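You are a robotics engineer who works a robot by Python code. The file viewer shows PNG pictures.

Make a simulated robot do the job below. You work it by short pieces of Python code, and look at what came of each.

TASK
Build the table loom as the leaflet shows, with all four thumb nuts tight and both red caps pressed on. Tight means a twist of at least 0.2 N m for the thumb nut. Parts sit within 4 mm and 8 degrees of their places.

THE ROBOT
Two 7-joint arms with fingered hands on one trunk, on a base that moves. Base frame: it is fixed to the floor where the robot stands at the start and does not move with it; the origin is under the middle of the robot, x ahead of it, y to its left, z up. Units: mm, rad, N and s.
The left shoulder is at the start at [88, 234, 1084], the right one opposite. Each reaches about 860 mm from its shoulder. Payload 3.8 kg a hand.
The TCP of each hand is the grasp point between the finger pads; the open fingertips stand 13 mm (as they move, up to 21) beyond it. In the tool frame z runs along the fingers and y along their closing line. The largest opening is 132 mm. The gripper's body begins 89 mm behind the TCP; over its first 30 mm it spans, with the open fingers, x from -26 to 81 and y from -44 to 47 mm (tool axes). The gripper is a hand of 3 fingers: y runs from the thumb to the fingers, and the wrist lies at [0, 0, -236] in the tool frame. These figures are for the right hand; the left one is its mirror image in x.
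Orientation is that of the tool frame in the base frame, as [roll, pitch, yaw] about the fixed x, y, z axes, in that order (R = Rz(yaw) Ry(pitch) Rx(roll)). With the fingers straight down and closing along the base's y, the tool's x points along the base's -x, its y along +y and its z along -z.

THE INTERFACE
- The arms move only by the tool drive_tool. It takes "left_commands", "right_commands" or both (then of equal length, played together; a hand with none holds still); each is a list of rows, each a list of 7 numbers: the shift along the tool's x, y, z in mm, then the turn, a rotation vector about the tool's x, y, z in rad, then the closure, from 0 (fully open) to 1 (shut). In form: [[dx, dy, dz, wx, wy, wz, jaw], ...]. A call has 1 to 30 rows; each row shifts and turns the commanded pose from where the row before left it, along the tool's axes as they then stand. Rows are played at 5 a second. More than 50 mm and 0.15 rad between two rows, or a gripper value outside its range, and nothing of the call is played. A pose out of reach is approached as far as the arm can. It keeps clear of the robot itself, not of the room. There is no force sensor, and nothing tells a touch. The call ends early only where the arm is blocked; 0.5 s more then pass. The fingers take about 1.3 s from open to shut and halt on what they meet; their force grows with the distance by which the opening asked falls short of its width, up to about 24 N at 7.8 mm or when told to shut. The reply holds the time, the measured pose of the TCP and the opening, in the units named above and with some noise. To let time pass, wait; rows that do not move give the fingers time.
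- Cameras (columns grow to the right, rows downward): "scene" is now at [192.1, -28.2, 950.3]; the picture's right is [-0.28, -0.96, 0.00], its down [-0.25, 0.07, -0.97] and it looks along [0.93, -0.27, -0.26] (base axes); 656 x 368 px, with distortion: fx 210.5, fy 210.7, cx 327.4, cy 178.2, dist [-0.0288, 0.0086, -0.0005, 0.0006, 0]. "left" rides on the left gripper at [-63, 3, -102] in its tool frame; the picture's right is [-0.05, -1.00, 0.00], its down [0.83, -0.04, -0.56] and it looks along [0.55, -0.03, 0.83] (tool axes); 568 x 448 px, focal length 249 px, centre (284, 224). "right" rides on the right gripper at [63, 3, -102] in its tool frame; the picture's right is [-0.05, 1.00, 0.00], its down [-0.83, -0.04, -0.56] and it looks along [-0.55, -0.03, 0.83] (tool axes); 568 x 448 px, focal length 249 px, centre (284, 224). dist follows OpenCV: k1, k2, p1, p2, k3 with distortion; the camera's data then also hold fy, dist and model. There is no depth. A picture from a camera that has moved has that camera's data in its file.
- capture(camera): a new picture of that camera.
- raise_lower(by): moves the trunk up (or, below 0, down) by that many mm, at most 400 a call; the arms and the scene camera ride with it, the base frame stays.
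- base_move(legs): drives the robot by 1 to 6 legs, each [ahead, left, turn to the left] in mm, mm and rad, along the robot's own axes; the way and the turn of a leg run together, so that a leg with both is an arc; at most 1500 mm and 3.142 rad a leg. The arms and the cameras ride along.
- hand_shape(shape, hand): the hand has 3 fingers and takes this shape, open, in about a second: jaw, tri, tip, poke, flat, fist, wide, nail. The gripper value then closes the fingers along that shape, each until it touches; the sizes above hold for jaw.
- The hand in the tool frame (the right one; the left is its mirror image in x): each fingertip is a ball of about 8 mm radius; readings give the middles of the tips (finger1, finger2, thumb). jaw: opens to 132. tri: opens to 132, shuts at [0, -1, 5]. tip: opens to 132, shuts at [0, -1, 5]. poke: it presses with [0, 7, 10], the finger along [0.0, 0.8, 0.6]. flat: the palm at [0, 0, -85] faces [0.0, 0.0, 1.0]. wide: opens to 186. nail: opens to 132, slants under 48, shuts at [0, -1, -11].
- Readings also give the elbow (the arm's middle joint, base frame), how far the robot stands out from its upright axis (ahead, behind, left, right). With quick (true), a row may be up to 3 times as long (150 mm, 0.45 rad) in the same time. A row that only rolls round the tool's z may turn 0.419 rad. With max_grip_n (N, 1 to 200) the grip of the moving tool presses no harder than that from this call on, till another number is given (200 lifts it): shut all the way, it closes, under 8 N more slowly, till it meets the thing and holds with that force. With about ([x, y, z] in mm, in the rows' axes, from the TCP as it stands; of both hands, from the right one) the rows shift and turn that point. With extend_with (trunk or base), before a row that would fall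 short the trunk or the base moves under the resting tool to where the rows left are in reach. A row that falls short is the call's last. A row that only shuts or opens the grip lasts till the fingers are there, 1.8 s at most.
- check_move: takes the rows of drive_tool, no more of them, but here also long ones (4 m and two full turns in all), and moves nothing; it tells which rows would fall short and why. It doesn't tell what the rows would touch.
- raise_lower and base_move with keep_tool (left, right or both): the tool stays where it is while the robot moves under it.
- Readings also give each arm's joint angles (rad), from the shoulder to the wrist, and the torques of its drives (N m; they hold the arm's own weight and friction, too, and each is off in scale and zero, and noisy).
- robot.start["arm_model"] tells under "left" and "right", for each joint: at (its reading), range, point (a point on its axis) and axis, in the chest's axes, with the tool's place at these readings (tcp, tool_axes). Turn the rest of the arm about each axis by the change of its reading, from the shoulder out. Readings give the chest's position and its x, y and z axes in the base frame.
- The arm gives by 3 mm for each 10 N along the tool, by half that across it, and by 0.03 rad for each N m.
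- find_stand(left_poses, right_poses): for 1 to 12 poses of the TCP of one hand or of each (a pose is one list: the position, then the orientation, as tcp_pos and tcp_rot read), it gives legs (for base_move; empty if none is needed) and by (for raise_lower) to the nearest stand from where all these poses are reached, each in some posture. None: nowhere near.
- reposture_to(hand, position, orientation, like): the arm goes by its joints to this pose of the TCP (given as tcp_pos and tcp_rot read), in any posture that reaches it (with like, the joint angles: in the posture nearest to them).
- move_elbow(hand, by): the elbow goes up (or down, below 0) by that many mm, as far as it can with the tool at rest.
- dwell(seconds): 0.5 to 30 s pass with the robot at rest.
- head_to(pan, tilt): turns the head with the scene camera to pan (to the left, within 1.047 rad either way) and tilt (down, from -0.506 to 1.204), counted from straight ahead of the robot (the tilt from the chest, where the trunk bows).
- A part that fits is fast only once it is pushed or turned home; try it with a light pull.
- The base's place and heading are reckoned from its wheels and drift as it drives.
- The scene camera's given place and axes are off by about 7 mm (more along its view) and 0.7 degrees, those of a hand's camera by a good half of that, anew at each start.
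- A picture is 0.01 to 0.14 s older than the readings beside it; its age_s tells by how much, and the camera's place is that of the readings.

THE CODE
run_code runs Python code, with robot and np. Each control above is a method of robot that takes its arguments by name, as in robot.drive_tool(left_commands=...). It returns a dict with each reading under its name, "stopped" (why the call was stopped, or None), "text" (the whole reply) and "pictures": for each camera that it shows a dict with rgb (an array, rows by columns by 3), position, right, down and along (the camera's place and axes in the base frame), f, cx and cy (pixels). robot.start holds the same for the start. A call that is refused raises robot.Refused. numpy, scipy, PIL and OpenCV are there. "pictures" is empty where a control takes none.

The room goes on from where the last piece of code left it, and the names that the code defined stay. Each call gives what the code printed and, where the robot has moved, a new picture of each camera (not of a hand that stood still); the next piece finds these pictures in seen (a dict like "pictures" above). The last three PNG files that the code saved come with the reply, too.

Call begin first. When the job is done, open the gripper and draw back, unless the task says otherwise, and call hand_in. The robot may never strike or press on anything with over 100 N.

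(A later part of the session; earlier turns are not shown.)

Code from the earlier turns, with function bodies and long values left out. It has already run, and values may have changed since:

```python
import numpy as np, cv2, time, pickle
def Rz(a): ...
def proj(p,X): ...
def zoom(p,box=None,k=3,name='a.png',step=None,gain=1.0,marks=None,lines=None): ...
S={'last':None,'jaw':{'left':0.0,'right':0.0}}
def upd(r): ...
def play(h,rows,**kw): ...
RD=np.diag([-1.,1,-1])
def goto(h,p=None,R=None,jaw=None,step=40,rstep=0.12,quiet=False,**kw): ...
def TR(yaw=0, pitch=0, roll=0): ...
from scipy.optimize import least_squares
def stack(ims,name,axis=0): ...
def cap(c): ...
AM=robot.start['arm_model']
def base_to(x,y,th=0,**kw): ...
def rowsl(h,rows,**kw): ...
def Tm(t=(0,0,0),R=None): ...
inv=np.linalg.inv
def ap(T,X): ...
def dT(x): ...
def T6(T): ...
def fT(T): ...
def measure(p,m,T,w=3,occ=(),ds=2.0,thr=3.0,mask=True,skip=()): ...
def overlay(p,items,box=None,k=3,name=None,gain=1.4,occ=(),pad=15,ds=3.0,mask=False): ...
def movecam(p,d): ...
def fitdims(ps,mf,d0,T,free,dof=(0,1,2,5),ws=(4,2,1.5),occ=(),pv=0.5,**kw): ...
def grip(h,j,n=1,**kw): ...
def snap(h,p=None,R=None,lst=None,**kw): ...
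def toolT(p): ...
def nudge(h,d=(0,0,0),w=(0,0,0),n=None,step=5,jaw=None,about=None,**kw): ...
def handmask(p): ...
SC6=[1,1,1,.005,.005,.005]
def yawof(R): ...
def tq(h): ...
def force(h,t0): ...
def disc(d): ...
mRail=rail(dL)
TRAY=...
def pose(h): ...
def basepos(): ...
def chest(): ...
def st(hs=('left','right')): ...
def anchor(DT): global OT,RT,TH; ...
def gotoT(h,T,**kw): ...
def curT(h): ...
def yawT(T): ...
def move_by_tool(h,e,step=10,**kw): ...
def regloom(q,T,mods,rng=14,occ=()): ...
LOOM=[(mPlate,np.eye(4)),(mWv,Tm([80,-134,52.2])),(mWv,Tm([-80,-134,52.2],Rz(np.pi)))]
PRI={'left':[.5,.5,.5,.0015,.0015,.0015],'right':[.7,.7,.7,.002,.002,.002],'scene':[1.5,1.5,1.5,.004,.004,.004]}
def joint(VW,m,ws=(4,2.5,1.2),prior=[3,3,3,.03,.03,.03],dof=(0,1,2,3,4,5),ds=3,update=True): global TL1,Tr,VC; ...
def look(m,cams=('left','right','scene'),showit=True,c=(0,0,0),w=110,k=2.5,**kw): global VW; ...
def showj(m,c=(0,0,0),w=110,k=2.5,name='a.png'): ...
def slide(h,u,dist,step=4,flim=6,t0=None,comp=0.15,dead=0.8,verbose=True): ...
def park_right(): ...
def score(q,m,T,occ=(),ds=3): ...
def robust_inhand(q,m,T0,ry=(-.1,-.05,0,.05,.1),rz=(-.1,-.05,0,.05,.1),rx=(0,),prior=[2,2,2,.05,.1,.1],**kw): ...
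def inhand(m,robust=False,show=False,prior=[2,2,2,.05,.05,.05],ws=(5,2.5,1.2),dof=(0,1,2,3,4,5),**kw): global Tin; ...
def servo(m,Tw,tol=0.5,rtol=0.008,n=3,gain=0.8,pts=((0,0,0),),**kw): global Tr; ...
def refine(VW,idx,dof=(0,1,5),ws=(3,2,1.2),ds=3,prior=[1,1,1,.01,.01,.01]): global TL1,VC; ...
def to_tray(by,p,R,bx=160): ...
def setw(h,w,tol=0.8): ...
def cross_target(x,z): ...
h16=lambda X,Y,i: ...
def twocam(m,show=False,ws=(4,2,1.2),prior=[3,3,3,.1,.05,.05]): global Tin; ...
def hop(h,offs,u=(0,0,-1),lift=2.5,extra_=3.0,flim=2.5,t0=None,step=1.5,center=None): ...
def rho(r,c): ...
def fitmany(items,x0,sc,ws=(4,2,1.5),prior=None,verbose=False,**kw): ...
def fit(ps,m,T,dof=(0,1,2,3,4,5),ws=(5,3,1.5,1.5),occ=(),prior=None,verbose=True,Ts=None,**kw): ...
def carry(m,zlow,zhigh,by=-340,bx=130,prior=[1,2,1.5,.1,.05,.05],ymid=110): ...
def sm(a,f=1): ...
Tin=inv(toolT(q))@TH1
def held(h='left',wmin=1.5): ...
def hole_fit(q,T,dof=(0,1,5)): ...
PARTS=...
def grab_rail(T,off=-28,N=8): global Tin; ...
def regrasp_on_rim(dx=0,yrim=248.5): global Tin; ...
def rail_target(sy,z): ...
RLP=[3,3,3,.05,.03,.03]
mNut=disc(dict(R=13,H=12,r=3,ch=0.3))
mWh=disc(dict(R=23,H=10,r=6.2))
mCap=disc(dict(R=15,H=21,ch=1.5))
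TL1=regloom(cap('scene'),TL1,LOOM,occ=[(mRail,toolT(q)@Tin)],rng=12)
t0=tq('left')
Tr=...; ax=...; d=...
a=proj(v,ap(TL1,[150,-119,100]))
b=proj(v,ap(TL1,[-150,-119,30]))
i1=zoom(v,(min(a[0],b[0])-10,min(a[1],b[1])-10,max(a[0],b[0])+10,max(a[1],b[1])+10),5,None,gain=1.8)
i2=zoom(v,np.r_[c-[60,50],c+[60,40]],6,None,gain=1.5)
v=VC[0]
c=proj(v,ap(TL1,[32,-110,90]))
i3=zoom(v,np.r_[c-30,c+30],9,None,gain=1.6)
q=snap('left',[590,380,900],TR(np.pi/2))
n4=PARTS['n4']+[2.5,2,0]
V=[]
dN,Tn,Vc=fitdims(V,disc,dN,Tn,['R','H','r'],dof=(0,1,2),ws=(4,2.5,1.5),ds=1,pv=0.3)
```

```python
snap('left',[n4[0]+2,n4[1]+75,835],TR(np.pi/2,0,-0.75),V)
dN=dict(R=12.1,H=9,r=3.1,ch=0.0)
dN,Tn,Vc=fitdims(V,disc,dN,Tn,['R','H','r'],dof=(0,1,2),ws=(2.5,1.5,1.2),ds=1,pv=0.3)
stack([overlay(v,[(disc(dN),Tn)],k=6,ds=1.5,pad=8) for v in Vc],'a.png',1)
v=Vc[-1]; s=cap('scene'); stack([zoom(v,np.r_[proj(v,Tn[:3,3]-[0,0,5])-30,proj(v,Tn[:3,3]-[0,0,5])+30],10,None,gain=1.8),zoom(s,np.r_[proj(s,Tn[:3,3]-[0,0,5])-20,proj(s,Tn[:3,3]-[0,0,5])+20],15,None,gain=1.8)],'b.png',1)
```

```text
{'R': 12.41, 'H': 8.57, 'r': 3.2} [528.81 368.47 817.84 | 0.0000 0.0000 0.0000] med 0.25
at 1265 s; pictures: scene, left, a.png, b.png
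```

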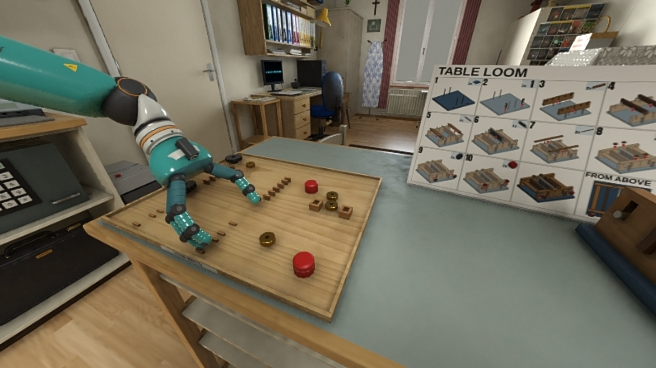

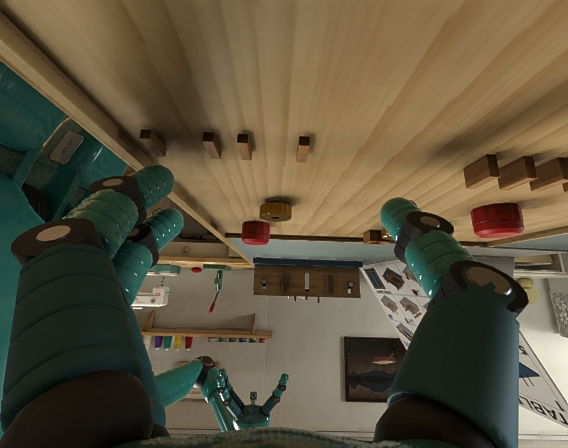

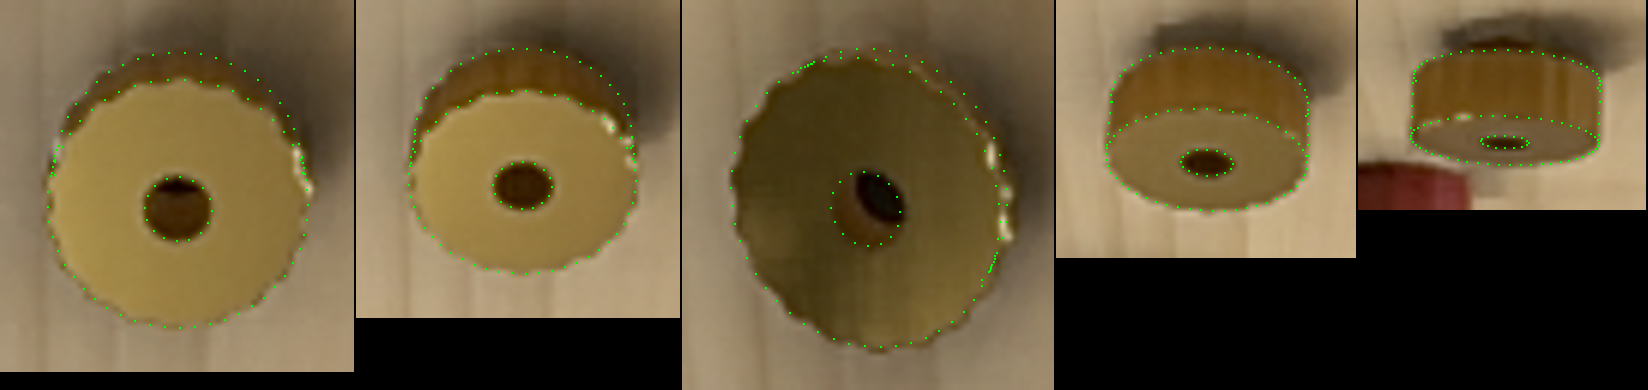

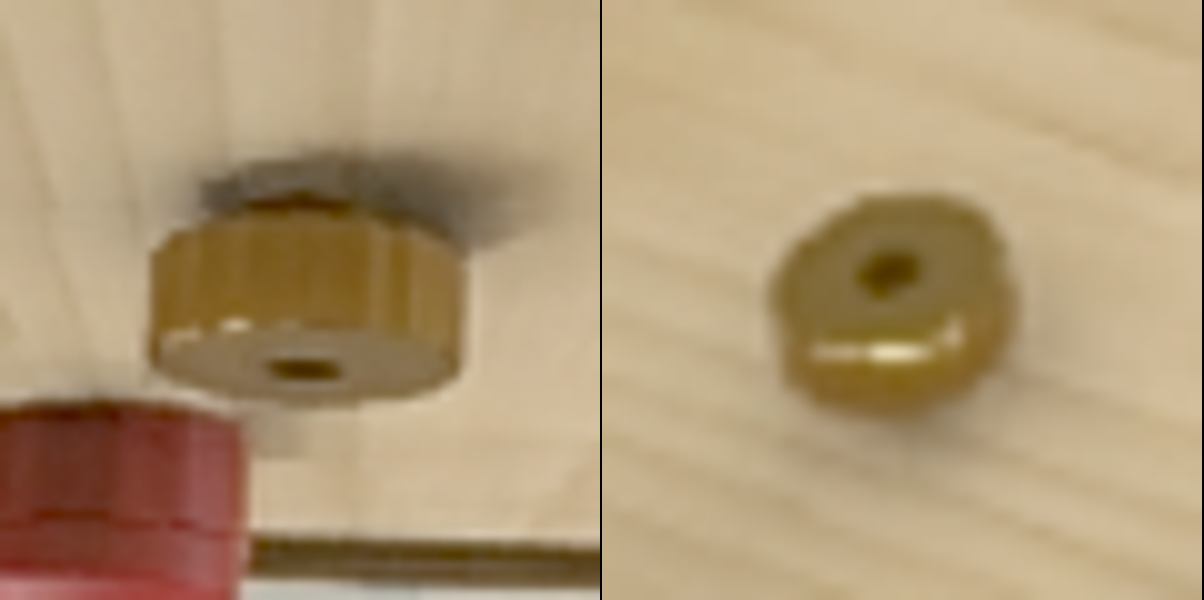

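```python
def nutm():
    m=disc(dict(R=12.4,H=8.6,r=3.2)); m.addcyl((0,0,-12.3),(0,0,-8.6),6.5,'k',sil=False); return m
mNut=nutm(); ZN=817.8
def fit_disc(q,m,T,ws=(6,3,1.5)):
    return fit(q,m,T,dof=(0,1),prior=[6,6,1,1,1,1],ws=ws,ds=1)
def grab_nut(T,yaw=np.pi/2,N=10,w=30):
    global Tin
    R=TR(yaw); T=Tm(T[:3,3],Rz(yaw)); G=lambda T:T@Tm([0,-1.8,2.2],RD)
    goto('left',G(T)[:3,3]+[0,0,45],R,quiet=True); setw('left',w); gotoT('left',Tm([0,0,18])@G(T),step=10,quiet=True)
    q=snap('left'); T=fit_disc(q,mNut,T)
    e=inv(toolT(q))@Tm([0,0,18])@G(T); print(fT(e)); move_by_tool('left',e)
    nudge('left',(0,0,-13),step=7); t0=tq('left')
    slide('left',(0,0,-1),8,step=1,flim=2.8,t0=t0,comp=0); nudge('left',(0,0,0.5),n=1)
    q=snap('left'); T=fit_disc(q,mNut,T,(3,1.5)); e=inv(toolT(q))@G(T); print(fT(e),ap(toolT(q),q['tips'])[:,2])
    if np.hypot(e[0,3],e[1,3])>0.8: nudge('left',toolT(q)[:3,:3]@[e[0,3],e[1,3],0],n=1)
    grip('left',1.0,n=1,max_grip_n=N); print(force('left',t0).round(1))
    q=snap('left'); T=fit_disc(q,mNut,T,(3,1.5)); Tin=inv(toolT(q))@T; print(fT(Tin@Tm(R=RD)))
    nudge('left',(0,0,15),step=4); held()
    return nut_inhand(True)
def nut_inhand(show=False,m=None):
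    global Tin
    m=mNut if m is None else m
    q=snap('left'); Tin=fit(q,m,Tin,Ts=[toolT(q)],dof=(0,1,2,3,4),ds=1,ws=(3,2,1.2),prior=[2,2,1.5,.1,.1,.1],verbose=False)
    print('t',S['last']['clock'],'inhand',fT(Tin@Tm(R=RD)),'inl %.2f'%S['inl'],S['sd'].round(3),S['last']['left_gripper_width'],q['tips'])
    if show: overlay(q,[(m,toolT(q)@Tin)],k=8,ds=1.5,pad=35,name='b.png')
    return q
goto('left',[n4[0],n4[1]+40,875],TR(np.pi/2),quiet=True)
q=grab_nut(Tm([*Tn[:2,3],ZN]))
```

```text
setw 29.8 [[-12.4, 22.8, 5.0], [12.3, 22.1, 4.6], [0.1, -23.7, 3.7]]
fit [528.13 369.93 817.80 | 0.0000 0.0000 1.5708] n 144 inl 0.83 sd [0.075 0.063]
[0.98 -0.93 0.64 | -0.0024 0.0008 -0.0003]
slide 1:-0.1[0.2, 0.0, 0.0] 2:-1.4[0.7, -0.7, 0.0] 3:0.1[0.2, 0.1, 0.0] 4:0.2[0.2, -0.1, 0.0] 5:0.0[0.9, 0.1, 0.0] 6:2.2[0.9, -1.6, 0.0] 7:4.7[2.7, 0.5, 0.0] moved [ 1.   1.2 -6.4]
fit [529.46 368.97 817.80 | 0.0000 0.0000 1.5708] n 148 inl 0.66 sd [0.067 0.063]
[-1.09 0.34 -0.28 | -0.0014 -0.0040 0.0004] [814.648 815.148 816.062]
grip left 1.0 w 18.4 [[-11.5, 16.9, 4.8], [11.7, 18.0, 5.2], [-0.3, -19.2, 4.4]] 
[ 2.6 -0.7  1.7  0.1  0.  -0.1]
fit [529.80 369.53 817.80 | 0.0000 0.0000 1.5708] n 90 inl 0.81 sd [0.076 0.086]
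[0.78 1.12 2.84 | -0.0024 -0.0034 -0.0005]
t 1280.3 inhand [0.40 1.85 2.22 | 0.0455 -0.0086 -0.0004] inl 0.94 [0.383 0.087 0.675 0.026 0.018] 16.6 [[-12.1, 15.8, 5.4], [12.1, 15.9, 4.8], [0.3, -15.6, 4.1]]
at 1280 s; pictures: scene, left, b.png
```

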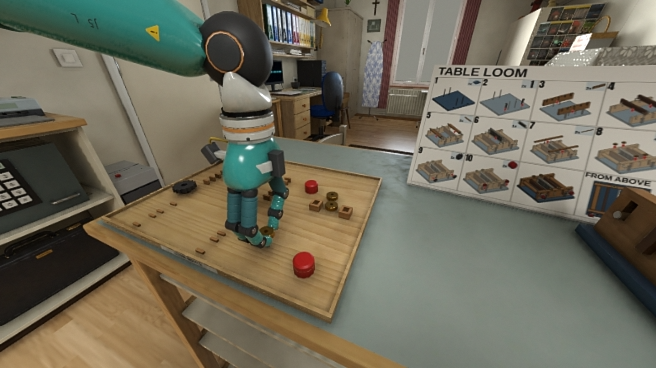

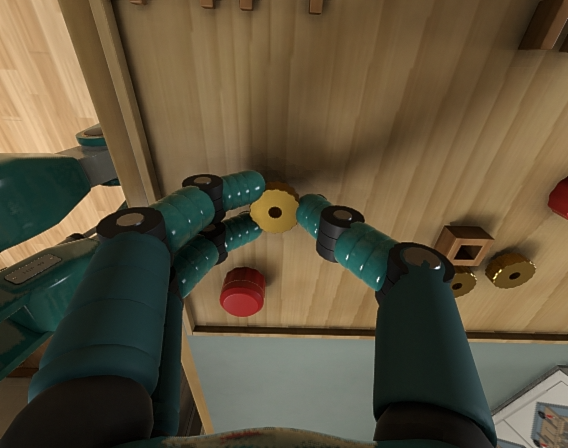

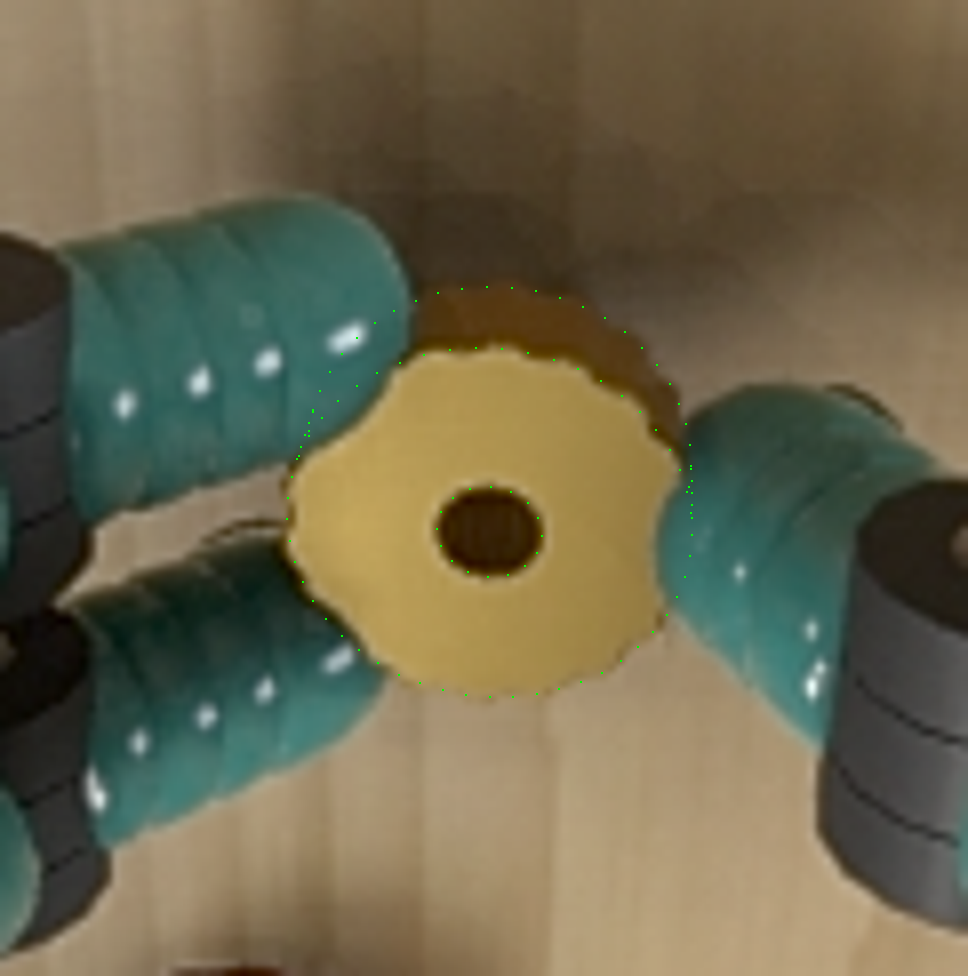

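```python
TRAY.pop('n4')
def nut_to_loom(sx,sy,by,bx=135):
    global TL1,Tr
    nudge('left',(0,0,20),step=10); held()
    p=pose('left')[0]; b=basepos()[0]; nudge('left',(600-p[0],b[1]+170-p[1],0),step=20); held()
    p=pose('left')[0]; base_to(140,b[1]-(p[1]-40)); held()
    nudge('left',(0,0,952-pose('left')[0][2]),step=15); held()
    base_to(bx,by); held(); upd(robot.head_to(pan=0.35,tilt=0.45))
    TL1=Tm([616,-255,817.4],Rz(-0.017))
    TL1=regloom(cap('scene'),TL1,LOOM,rng=12)
    w=ap(TL1,[32*sx,110*sy,130]); p=pose('left')[0]; nudge('left',w-p,step=12); held()
nut_to_loom(-1,-1,-500)
goto('right',[590,-510,935],TR(np.pi/2,0,0.75),quiet=True,step=30)
q=nut_inhand(); Tr=inv(TL1)@curT('left')@Tin
NP=[2,2,2,.05,.05,.001]
look(mNut,c=(0,0,-15),w=60,k=4,prior=NP,ds=2); st()
```

```text
base (array([ 140.376, -136.591]), np.float64(-0.010693500827690106)) 
base (array([ 140.474, -501.484]), np.float64(-0.002693500827690154)) 
  loom scene [615.14 -254.30 817.40 | 0.0000 0.0000 -0.0223]
t 1298.1 inhand [0.33 1.48 2.24 | 0.0261 -0.0065 -0.0004] inl 0.94 [0.353 0.098 0.639 0.027 0.019] 16.7 [[-12.1, 15.1, 4.1], [12.1, 15.9, 4.8], [0.3, -15.6, 4.1]]
part [-33.25 -110.83 129.83 | -0.0251 -0.0364 1.5895] sd [0.158 0.124 0.236 0.029 0.021 0.002]
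loom [616.23 -254.38 817.40 | 0.0000 0.0000 -0.0242] cams [[-0.4, -0.2, 0.6], [0.7, 0.4, 0.5], [0.7, 0.3, 0.4]]
left [ 582.5 -364.2  948.7] x [-0.004 -1.     0.004] z [-0.001 -0.004 -1.   ] w 16.7 jaw q [1.489, 0.935, -1.262, 1.803, -1.564, 1.513, 1.173] elb [ 442. -101. 1202.]
right [ 588.3 -508.7  937.5] x [-0.003 -0.73  -0.683] z [ 0.001  0.683 -0.73 ] w 132.1 jaw q [0.916, 0.646, -0.627, 1.737, 1.47, -1.304, -2.194] elb [ 397. -883. 1021.]
t 1298.6 base [ 140.4 -501. ] -0.003 trunk [-482.0, -1.0]
at 1299 s; pictures: scene, right, left, a.png
```

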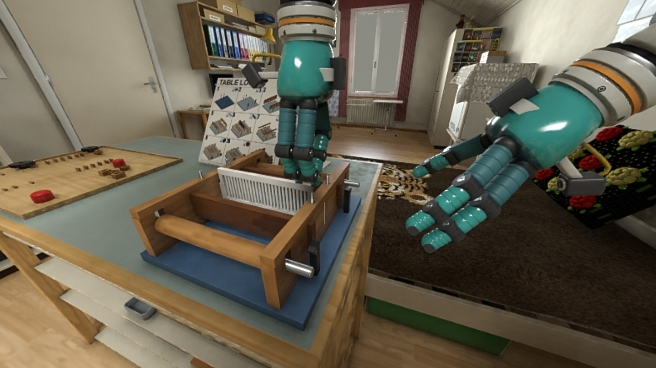

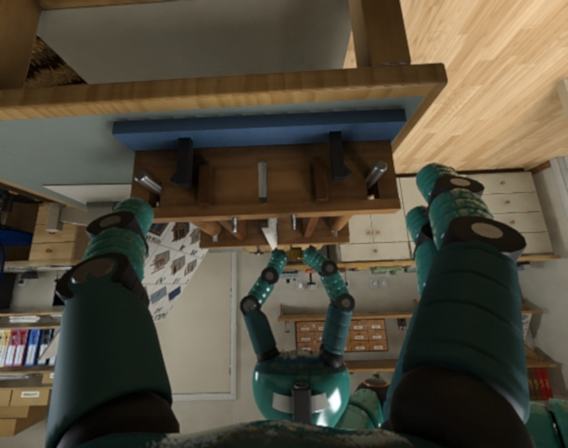

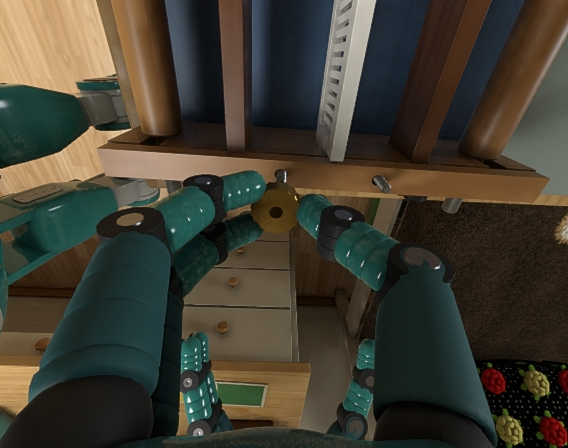

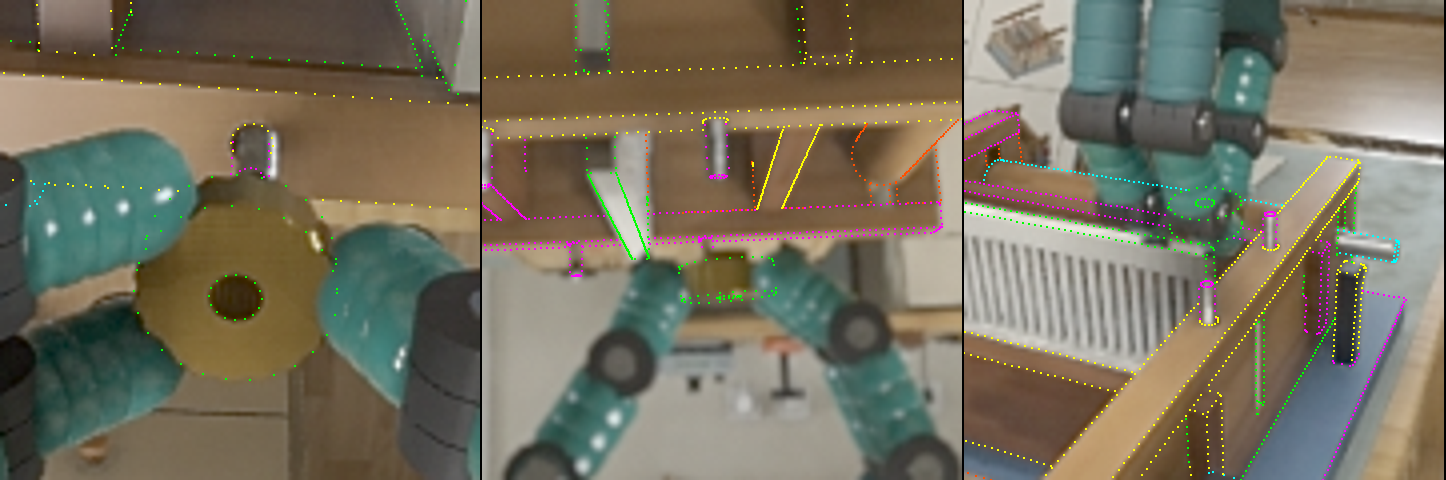

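```python
def joint2(VW,m,ws=(3,2,1.2),prior=[2,2,2,.05,.05,.001],dof=(0,1,2),ds=3,pds=1.0,pcams=('left','right')):
    global Tr,TL1,VC
    dof=list(dof) if m is not None else []; nd=len(dof)
    def unp(x):
        y=np.zeros(6); y[dof]=x[3:3+nd]; return TL1@dT([x[0],x[1],0,0,0,x[2]]),(Tr@dT(y) if m is not None else None),[movecam(v,d) for v,d in zip(VW,x[3+nd:].reshape(-1,6))]
    def items(x):
        F_,T_,vs=unp(x); al=[(a,F_@b) for a,b in LOOM]+([(m,F_@T_)] if m is not None else [])
        return [(v,a,b,[o for o in al if o[1] is not b],(pds if (m is not None and i==len(al)-1) else ds)) for v in vs for i,(a,b) in enumerate(al) if i<len(LOOM) or v['cam'] in pcams]
    for v in VW: handmask(v); v['_g']=cv2.GaussianBlur(v['rgb'].astype(np.float32),(0,0),0.6)
    pr=np.r_[[9,9,.05],np.array(prior)[dof]*3,np.concatenate([PRI[v['cam']] for v in VW])]/3
    x=np.zeros(len(pr)); sc=np.r_[[1,1,.005],np.array(SC6)[dof],SC6*len(VW)]
    for w in ws:
        E=[measure(p,a,T,w,occ,ds=d_) for p,a,T,occ,d_ in items(x)]; c=max(.25,w/6)
        def raw(y): return np.concatenate([((np.atleast_2d(proj(it[0],ap(it[2],e['P'])))-e['m'])*e['n']).sum(1)*e['w'] for it,e in zip(items(y),E) if len(e['P'])])
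        s=least_squares(lambda y:np.r_[rho(raw(y),c),0.3*y/pr],x,x_scale=sc,max_nfev=12); x=s.x
    S['inl']=np.mean(abs(raw(x))<.5); S['sd']=np.sqrt(np.diag(np.linalg.pinv(s.jac.T@s.jac)))*.6
    TL1,T_,VC=unp(x)
    if m is not None: Tr=T_; print('part',fT(Tr),'sd',S['sd'][3:3+nd].round(3),end=' ')
    print('loom',TL1[:2,3].round(1),'%.4f'%yawT(TL1),'inl %.2f'%S['inl'])
def look2(m,cams=('left','right','scene'),**kw):
    global VW
    upd(robot.dwell(seconds=0.5)); VW=[cap(c_) for c_ in cams]; joint2(VW,m,**kw)
def servo_xyz(m,target,tol=0.3,n=4,gain=0.8,h='left',axes=(0,1),**kw):
    global Tr
    for i in range(n):
        e=np.array(target,float)-Tr[:3,3]
        if i and abs(e[list(axes)]).max()<tol: return True
        g=np.ones(3); g[list(axes)]=gain if i else 1; d=e*g; nudge(h,TL1[:3,:3]@d,step=5); Tr=Tm(d)@Tr; look2(m,**kw)
    return abs((np.array(target)-Tr[:3,3])[list(axes)]).max()<tol
Tr=Tm(Tr[:3,3],Rz(np.pi/2))
print(servo_xyz(mNut,[-32,-110,112.5]))
showj(mNut,c=(0,0,-10),w=40,k=6)
```

```text
part [-31.83 -109.46 113.46 | 0.0000 0.0000 1.5708] sd [0.111 0.104 0.13 ] loom [ 616.1 -253.8] -0.0239 inl 0.85
part [-31.44 -110.27 112.52 | 0.0000 0.0000 1.5708] sd [0.117 0.102 0.15 ] loom [ 616.2 -253.8] -0.0243 inl 0.84
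part [-31.79 -109.46 113.14 | 0.0000 0.0000 1.5708] sd [0.116 0.105 0.142] loom [ 616.5 -254.3] -0.0232 inl 0.84
part [-32.67 -109.74 112.15 | 0.0000 0.0000 1.5708] sd [0.114 0.103 0.141] loom [ 616.3 -254.4] -0.0234 inl 0.84
False
at 1303 s; pictures: scene, left, a.png
```

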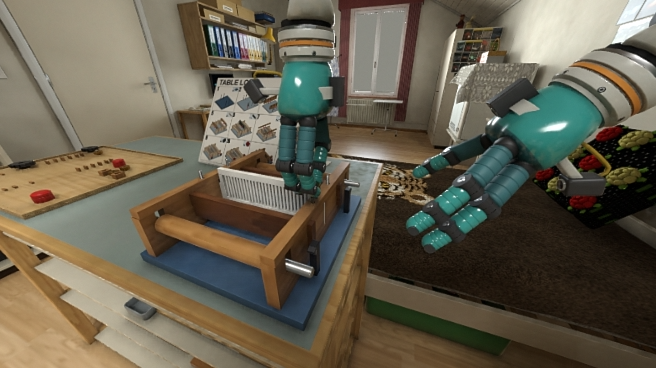

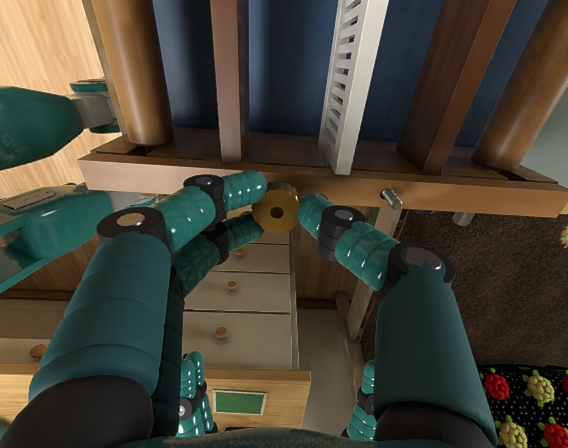

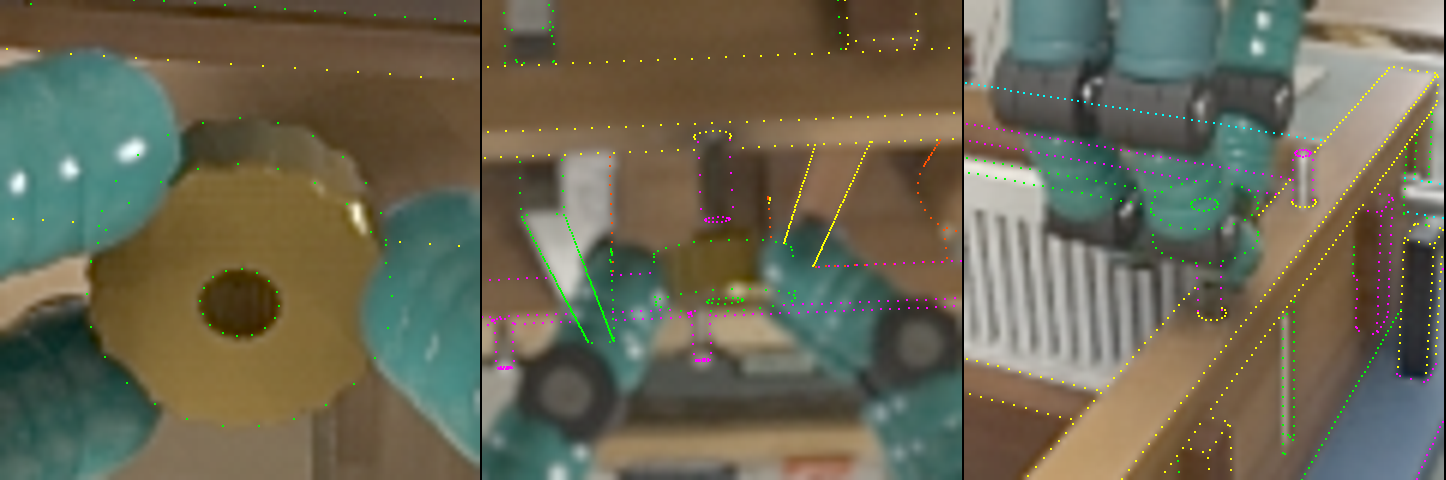

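```python
nudge('left',(0.5,-0.15,0),n=1); t0=tq('left'); print(t0, AM['left']['range'])
d,ax=slide('left',(0,0,-1),12,step=1.0,flim=3.0,t0=t0,comp=0.0)
Tr=Tm([0.5,-0.15,-d+1])@Tr
look2(mNut); showj(mNut,c=(0,0,-10),w=40,k=6); print(force('left',t0).round(2))
```

```text
[20.82  4.85  6.7  -0.07  0.07  0.09 -0.12] [[-1.15192, 2.96706], [-0.40143, 2.56563], [-2.56563, 2.56563], [0.03491, 2.51327], [-2.86234, 2.86234], [-2.00713, 2.00713], [-3.00197, 3.00197]]
slide 1:1.3[-0.5, 0.1, 0.0] 2:2.0[-0.5, 0.1, 0.0] 3:2.6[0.1, 0.5, 0.0] 4:1.5[0.5, 0.3, 0.0] 5:1.5[0.3, -0.0, 0.0] 6:1.9[-0.3, 0.3, 0.0] 7:2.0[0.2, 0.3, 0.0] 8:1.8[-0.1, 0.2, 0.0] 9:1.7[0.5, -1.1, 0.0] 10:2.6[-0.3, -0.1, 0.0] 11:1.2[0.8, -0.3, 0.0] 12:2.1[2.1, 0.1, 0.0] moved [  1.1   0.5 -13.7]
part [-31.18 -109.79 98.51 | 0.0000 0.0000 1.5708] sd [0.125 0.105 0.178] loom [ 616.1 -253.8] -0.0242 inl 0.83
[ 3.06 -0.2  -0.38  0.1   0.04 -0.01]
at 1310 s; pictures: scene, left, a.png
```

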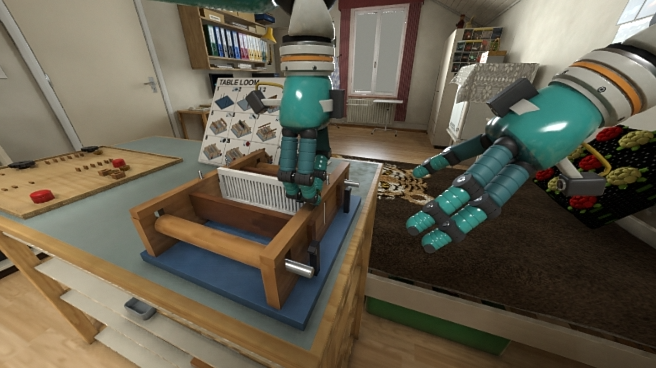

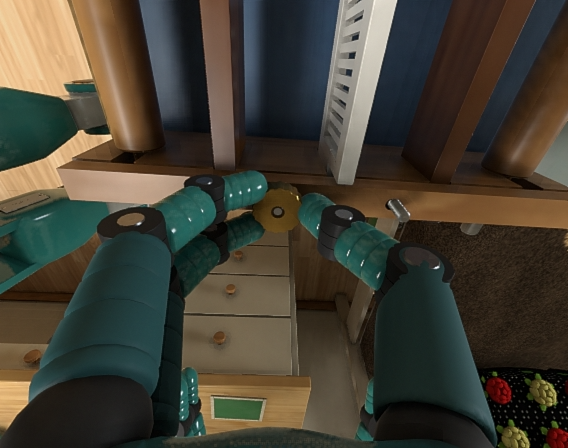

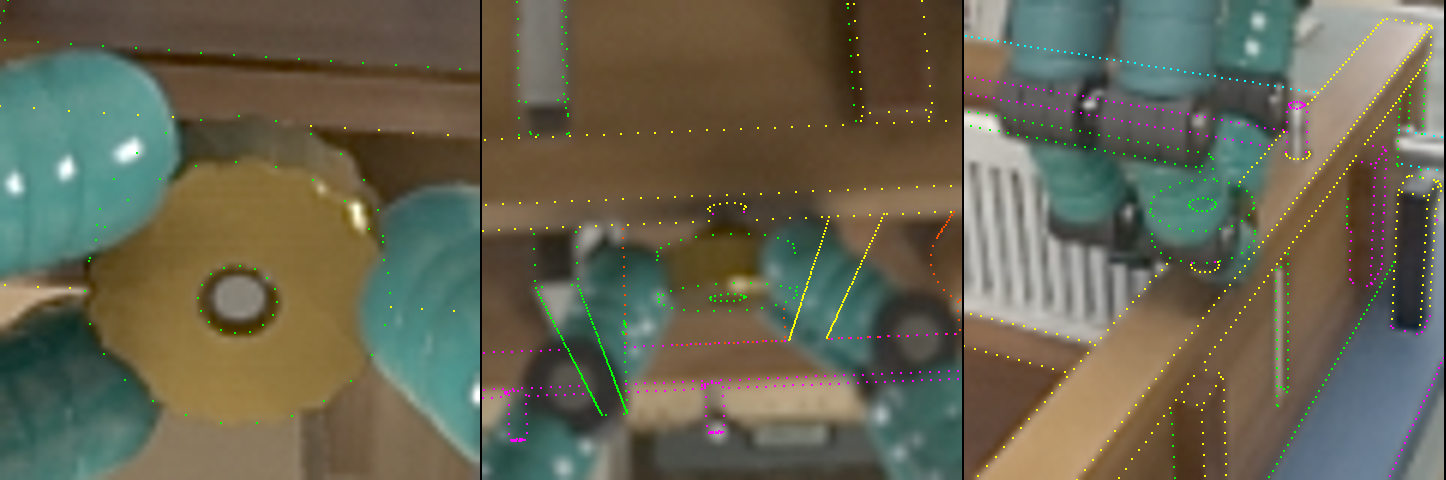

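```python
nudge('left',(0.4,0,0),n=1); print(force('left',t0).round(2))
d,ax=slide('left',(0,0,-1),5,step=0.7,flim=4.0,t0=t0,comp=0.1)
Tr=Tm([0,0,-d*0.5])@Tr
look2(mNut); showj(mNut,c=(0,0,-10),w=40,k=6); print(force('left',t0).round(2))
q=nut_inhand(); print(pose('left')[0], ap(inv(TL1),pose('left')[0]))
```

```text
[ 1.4   1.45 -1.83 -0.01  0.02  0.03]
slide 1:-2.0[1.0, 1.4, 0.0] 1:0.2[0.3, 0.4, 0.0] 2:3.5[-0.3, 0.8, 0.0] 3:4.8[-0.3, 0.8, 0.0] moved [ 0.2  0.1 -0.5]
part [-31.05 -109.88 98.32 | 0.0000 0.0000 1.5708] sd [0.133 0.103 0.196] loom [ 615.8 -253.9] -0.0237 inl 0.84
[ 0.22  0.41  4.2   0.05  0.04 -0.  ]
t 1312.7 inhand [0.05 0.98 1.87 | -0.0070 0.0046 -0.0004] inl 0.89 [0.409 0.098 0.759 0.031 0.018] 15.6 [[-12.0, 15.3, 3.8], [11.7, 15.2, 5.2], [0.2, -16.7, 5.2]]
[ 582.98  -363.153  917.9  ] [ -30.199 -110.04   100.5  ]
at 1313 s; pictures: scene, a.png
```

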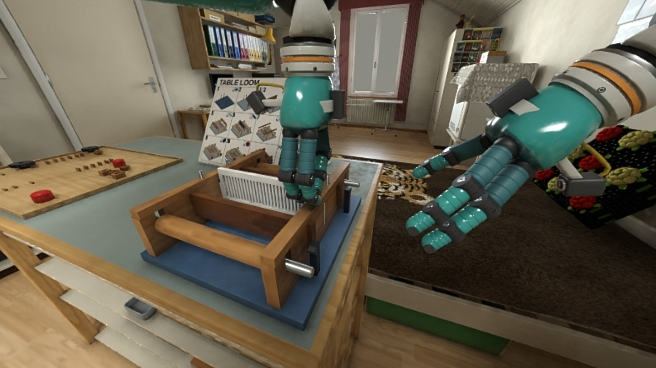

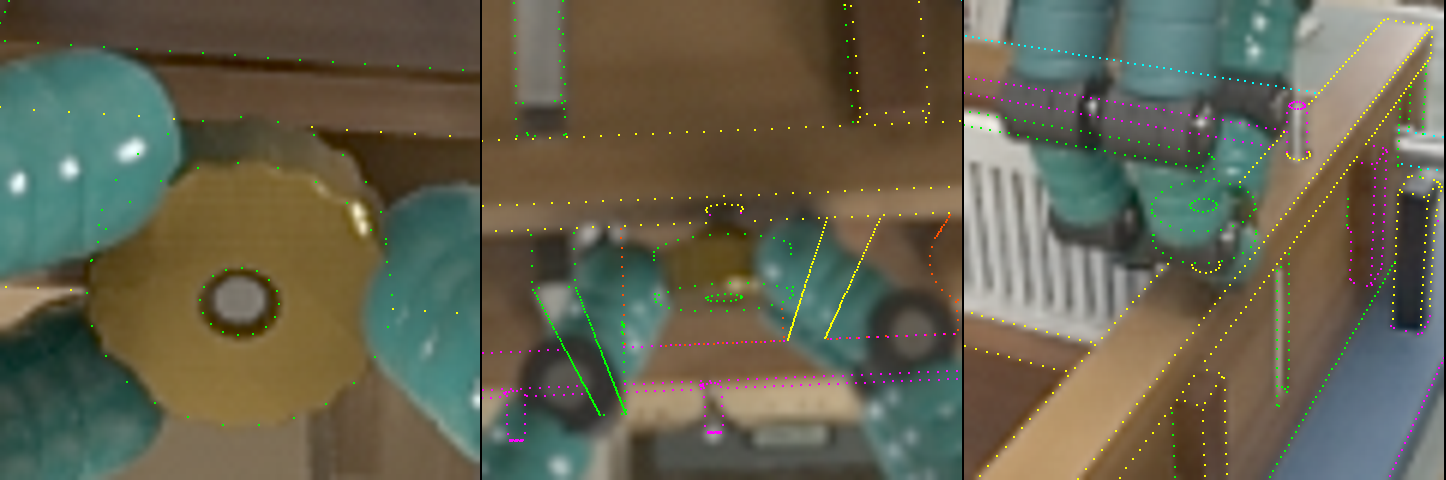

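```python
def twist(total,step=0.3,ctr=(0.1,1.3,0),fz=2.0,t0=None,tlim=0.45,h='left',comp=0.12,n=2,kz=0.2):
    """turn clockwise (seen from above) about the nut's axis; keeps a light downward force and eases side loads"""
    done=0; d=np.zeros(3); log=[]
    while done<total-1e-6:
        s_=min(step,total-done); R=pose(h)[1]; dt=R.T@d/n
        r=rowsl(h,[[*map(float,dt),0,0,float(s_/n),S['jaw'][h]]]*n,about=[float(c) for c in ctr]); done+=s_
        F_=force(h,t0); t7=tq(h)[6]-t0[6]; p=ap(inv(TL1),pose(h)[0]); log.append((done,t7,*F_[:3],p[2]))
        print('%.2f q7 %.2f t7 %.2f F %s z %.1f w %.1f'%(done,r[h+'_joint angles'][6],t7,F_[:3].round(1),p[2],r[h+'_gripper_width']))
        d=np.r_[np.where(abs(F_[:2])>0.8,F_[:2]*comp,0),np.clip((F_[2]-fz)*kz,-0.6,0.6)]
        if abs(t7)>tlim or r.get('stopped') or np.linalg.norm(F_[:2])>7: break
    return np.array(log)
print([tq('left')[6]]+[ (upd(robot.dwell(seconds=0.5)),tq('left')[6])[1] for i in range(4)])
L1=twist(1.5,t0=t0,fz=3)
q=nut_inhand(True)
```

```text
[np.float64(-0.08), np.float64(-0.09), np.float64(-0.11), np.float64(-0.09), np.float64(-0.07)]
0.30 q7 0.87 t7 -0.03 F [2.8 0.6 4. ] z 100.5 w 15.0
0.60 q7 0.57 t7 -0.03 F [0.6 0.3 4.1] z 99.8 w 15.0
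0.90 q7 0.27 t7 -0.03 F [0.3 0.  4.2] z 99.8 w 15.0
1.20 q7 -0.03 t7 -0.03 F [0.5 0.1 3.9] z 99.9 w 14.8
1.50 q7 -0.32 t7 -0.02 F [-0.7 -1.   1.6] z 100.3 w 14.7
t 1318.9 inhand [0.15 1.45 2.23 | 0.0034 0.0019 -0.0004] inl 0.92 [0.301 0.074 0.553 0.024 0.015] 14.7 [[-12.2, 15.3, 4.5], [11.9, 16.3, 4.8], [-0.7, -16.0, 3.4]]
at 1319 s; pictures: scene, left, b.png
```

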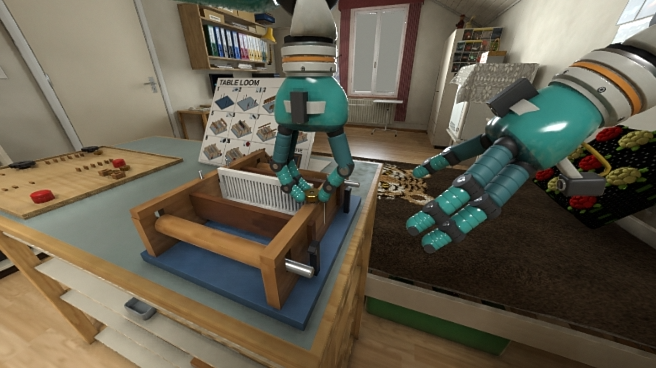

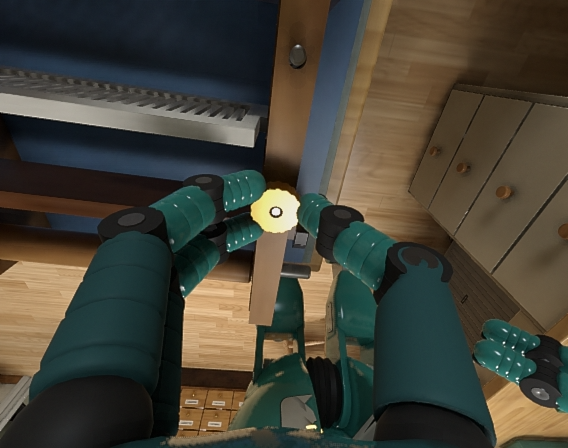

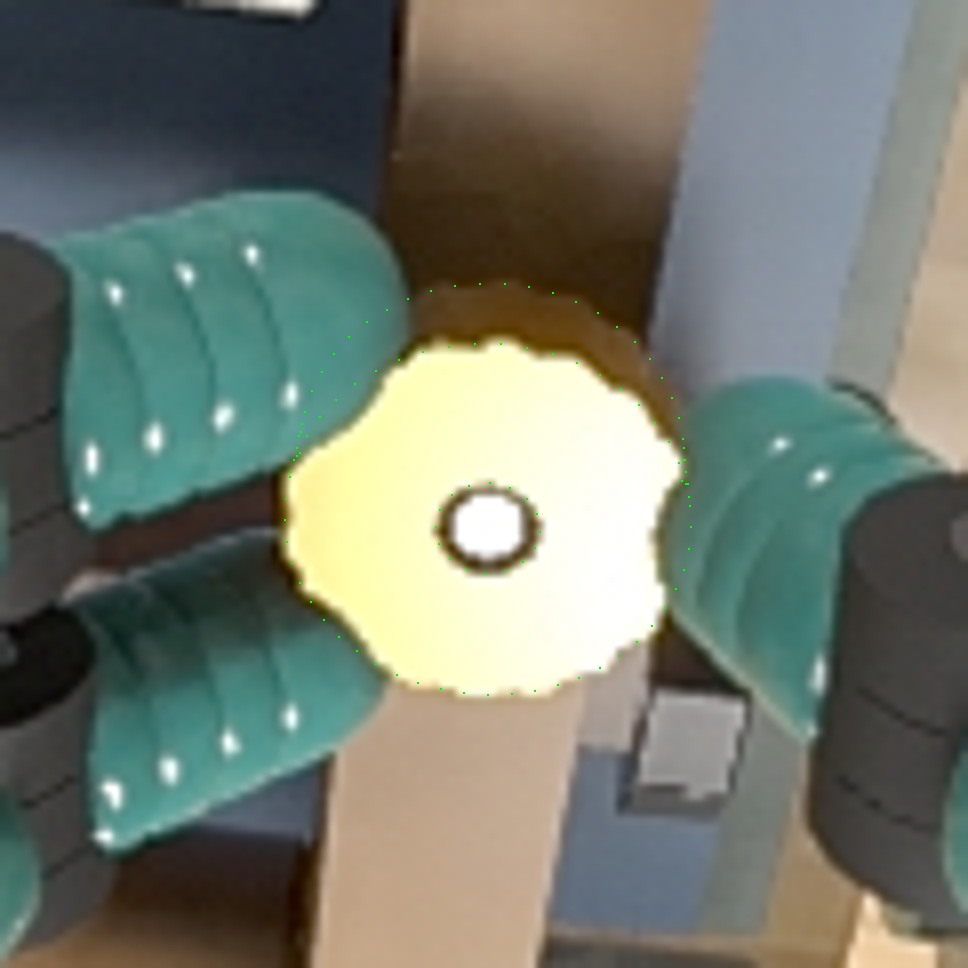

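```python
L2=twist(2.4,t0=t0,fz=3)
q=nut_inhand(True); st('left')
```

```text
0.30 q7 -0.62 t7 -0.06 F [-3.  -2.1  0.9] z 100.4 w 14.7
0.60 q7 -0.92 t7 -0.04 F [-1.4 -1.1  0.7] z 101.3 w 14.7
0.90 q7 -1.22 t7 -0.04 F [-1.1 -0.   4.8] z 100.9 w 14.7
1.20 q7 -1.52 t7 -0.05 F [-0.8  0.2  1.6] z 100.5 w 14.6
1.50 q7 -1.82 t7 -0.02 F [0.3 0.5 0.6] z 100.5 w 14.6
1.80 q7 -2.12 t7 -0.03 F [-3.7  1.9  3.6] z 100.1 w 14.6
2.10 q7 -2.42 t7 -0.02 F [-0.2  0.4  4. ] z 99.3 w 14.6
2.40 q7 -2.72 t7 -0.03 F [-0.9  2.   4.9] z 99.2 w 14.6
t 1325.2 inhand [0.20 1.20 1.94 | -0.0206 0.0036 -0.0004] inl 0.87 [0.427 0.115 0.794 0.033 0.02 ] 14.6 [[-12.2, 15.3, 4.5], [12.5, 16.3, 5.2], [-0.7, -16.0, 3.4]]
left [ 581.3 -363.   916.6] x [0.692 0.722 0.003] z [ 0.005 -0.    -1.   ] w 14.6 jaw q [1.473, 0.929, -1.34, 1.803, -1.602, 1.433, -2.724] elb [ 439.  -98. 1195.]
t 1325.2 base [ 140.4 -501. ] -0.003 trunk [-482.0, -1.0]
at 1325 s; pictures: scene, left, b.png
```

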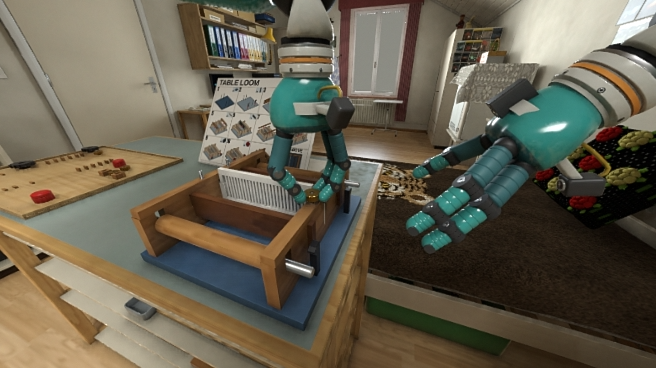

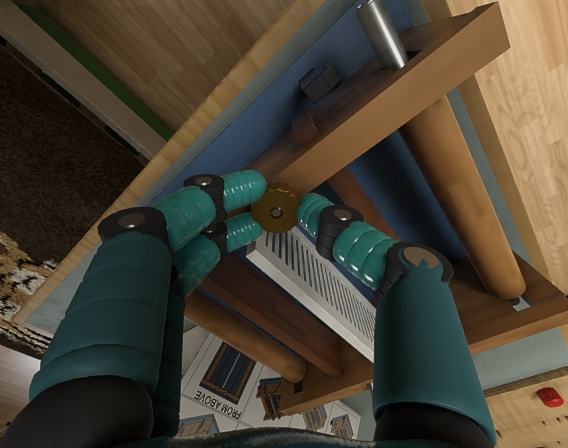

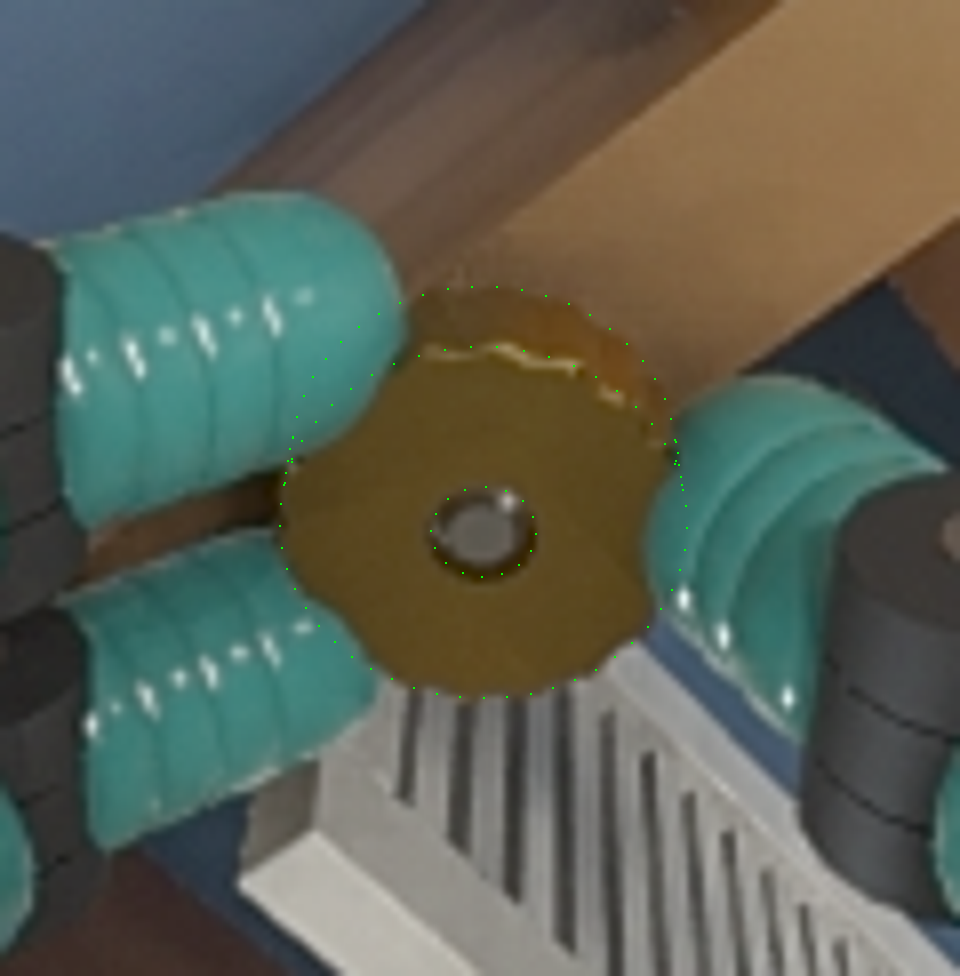

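```python
def nut_z():
    """height of the nut's top from both hand cameras"""
    global Tr
    Tr=Tm((inv(TL1)@curT('left')@Tin)[:3,3],Rz(np.pi/2)); look2(mNut); return Tr[2,3]
def regrip(zt,N=12,q7to=2.8,zmin=96.9):
    """open, roll back, and take the nut (top at loom height zt) again"""
    global Tin,t0
    Tn=curT('left')@Tin; Tn=Tm([Tn[0,3],Tn[1,3],TL1[2,3]+zt])
    play('left',[[0,0,0,0,0,0,1-27/132.]]*2); nudge('left',(0,0,13),step=7)
    a=q7to-S['last']['left_joint angles'][6]; n=int(np.ceil(abs(a)/0.4)); rowsl('left',[[0,0,0,0,0,float(-a/n),S['jaw']['left']]]*n)
    q=snap('left'); Tn=fit(q,mNut,Tm(Tn[:3,3],Rz(yawof(pose('left')[1]))),dof=(0,1),prior=[6,6,1,1,1,1],ws=(6,3,1.5),ds=1,verbose=False); inl=S['inl']
    p,R=toolT(q)[:3,3],toolT(q)[:3,:3]; want=Tn[:3,3]-R@[0.1,1.5,0]; want[2]=TL1[2,3]+max(zt+2.0,zmin)
    d=want-p; print('regrip shift',d.round(1),'inl %.2f'%inl,'tilt',R[:2,2].round(3))
    if np.hypot(*d[:2])>6 or inl<0.5: raise RuntimeError('nut not where expected')
    nudge('left',(d[0],d[1],0),w=np.cross(R[:,2],[0,0,-1]),n=1); t0=tq('left'); nudge('left',(0,0,d[2]),step=7)
    F0=force('left',t0); grip('left',1.0,n=1,max_grip_n=N); print('F before/after',F0[:3].round(1),force('left',t0)[:3].round(1))
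    Tin=Tm([0.1,1.5,2.0],RD)
zt=nut_z()
regrip(zt)
q=nut_inhand()
L=twist(5.5,step=0.45,n=3,t0=t0,fz=2,tlim=0.3)
q=nut_inhand(True); zt=nut_z()
```

```text
part [-31.14 -109.52 97.83 | 0.0000 0.0000 1.5708] sd [0.267 0.211 0.55 ] loom [ 616.1 -255.1] -0.0239 inl 0.84
regrip shift [  0.9   1.4 -12.7] inl 0.78 tilt [0.002 0.001]
grip left 1.0 w 14.6 [[-12.0, 14.8, 5.4], [12.3, 17.2, 5.5], [0.2, -15.3, 3.6]] 
F before/after [ 0.2 -0.1  0.2] [0.3 0.3 0.1]
t 1334.4 inhand [1.07 1.50 1.55 | 0.0141 0.0071 0.0000] inl 0.85 [0.518 0.124 0.924 0.037 0.022] 14.6 [[-11.9, 14.6, 4.9], [12.0, 17.4, 5.2], [0.2, -15.3, 3.6]]
0.45 q7 2.34 t7 0.02 F [ 0.1  2.5 -3.4] z 99.3 w 14.4
0.90 q7 1.89 t7 0.03 F [ 0.8  1.4 -0.3] z 99.7 w 14.4
1.35 q7 1.44 t7 0.02 F [3.2 1.5 1. ] z 98.8 w 14.4
1.80 q7 0.99 t7 0.01 F [ 2.2 -1.5  2.9] z 99.5 w 14.4
2.25 q7 0.54 t7 0.03 F [ 1.  -0.3  1. ] z 99.2 w 14.3
2.70 q7 0.09 t7 0.04 F [ 1.1 -2.2  0. ] z 98.9 w 14.3
3.15 q7 -0.35 t7 0.06 F [ 3.1 -1.7  0.5] z 98.9 w 14.3
3.60 q7 -0.80 t7 0.02 F [ 0.9 -2.   3. ] z 98.4 w 14.3
4.05 q7 -1.25 t7 0.06 F [ 0.1 -0.7  0.6] z 98.0 w 14.3
4.50 q7 -1.70 t7 -0.01 F [-2.2 -1.2 -0.3] z 98.5 w 14.2
4.95 q7 -2.15 t7 0.03 F [-3.  -0.8  2.9] z 98.2 w 14.5
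5.40 q7 -2.60 t7 0.03 F [-3.1 -0.1  2.9] z 99.0 w 14.6
5.50 q7 -2.69 t7 0.00 F [-3.3  0.9 -0.1] z 99.1 w 14.6
t 1347.3 inhand [1.00 1.14 1.85 | -0.0072 0.0215 0.0002] inl 0.83 [0.45  0.13  0.819 0.033 0.019] 14.6 [[-11.9, 14.6, 4.9], [11.7, 15.7, 4.3], [0.2, -15.3, 3.6]]
part [-31.81 -110.31 98.57 | 0.0000 0.0000 1.5708] sd [0.209 0.166 0.357] loom [ 615.6 -254.6] -0.0241 inl 0.83
at 1348 s; pictures: scene, b.png
```

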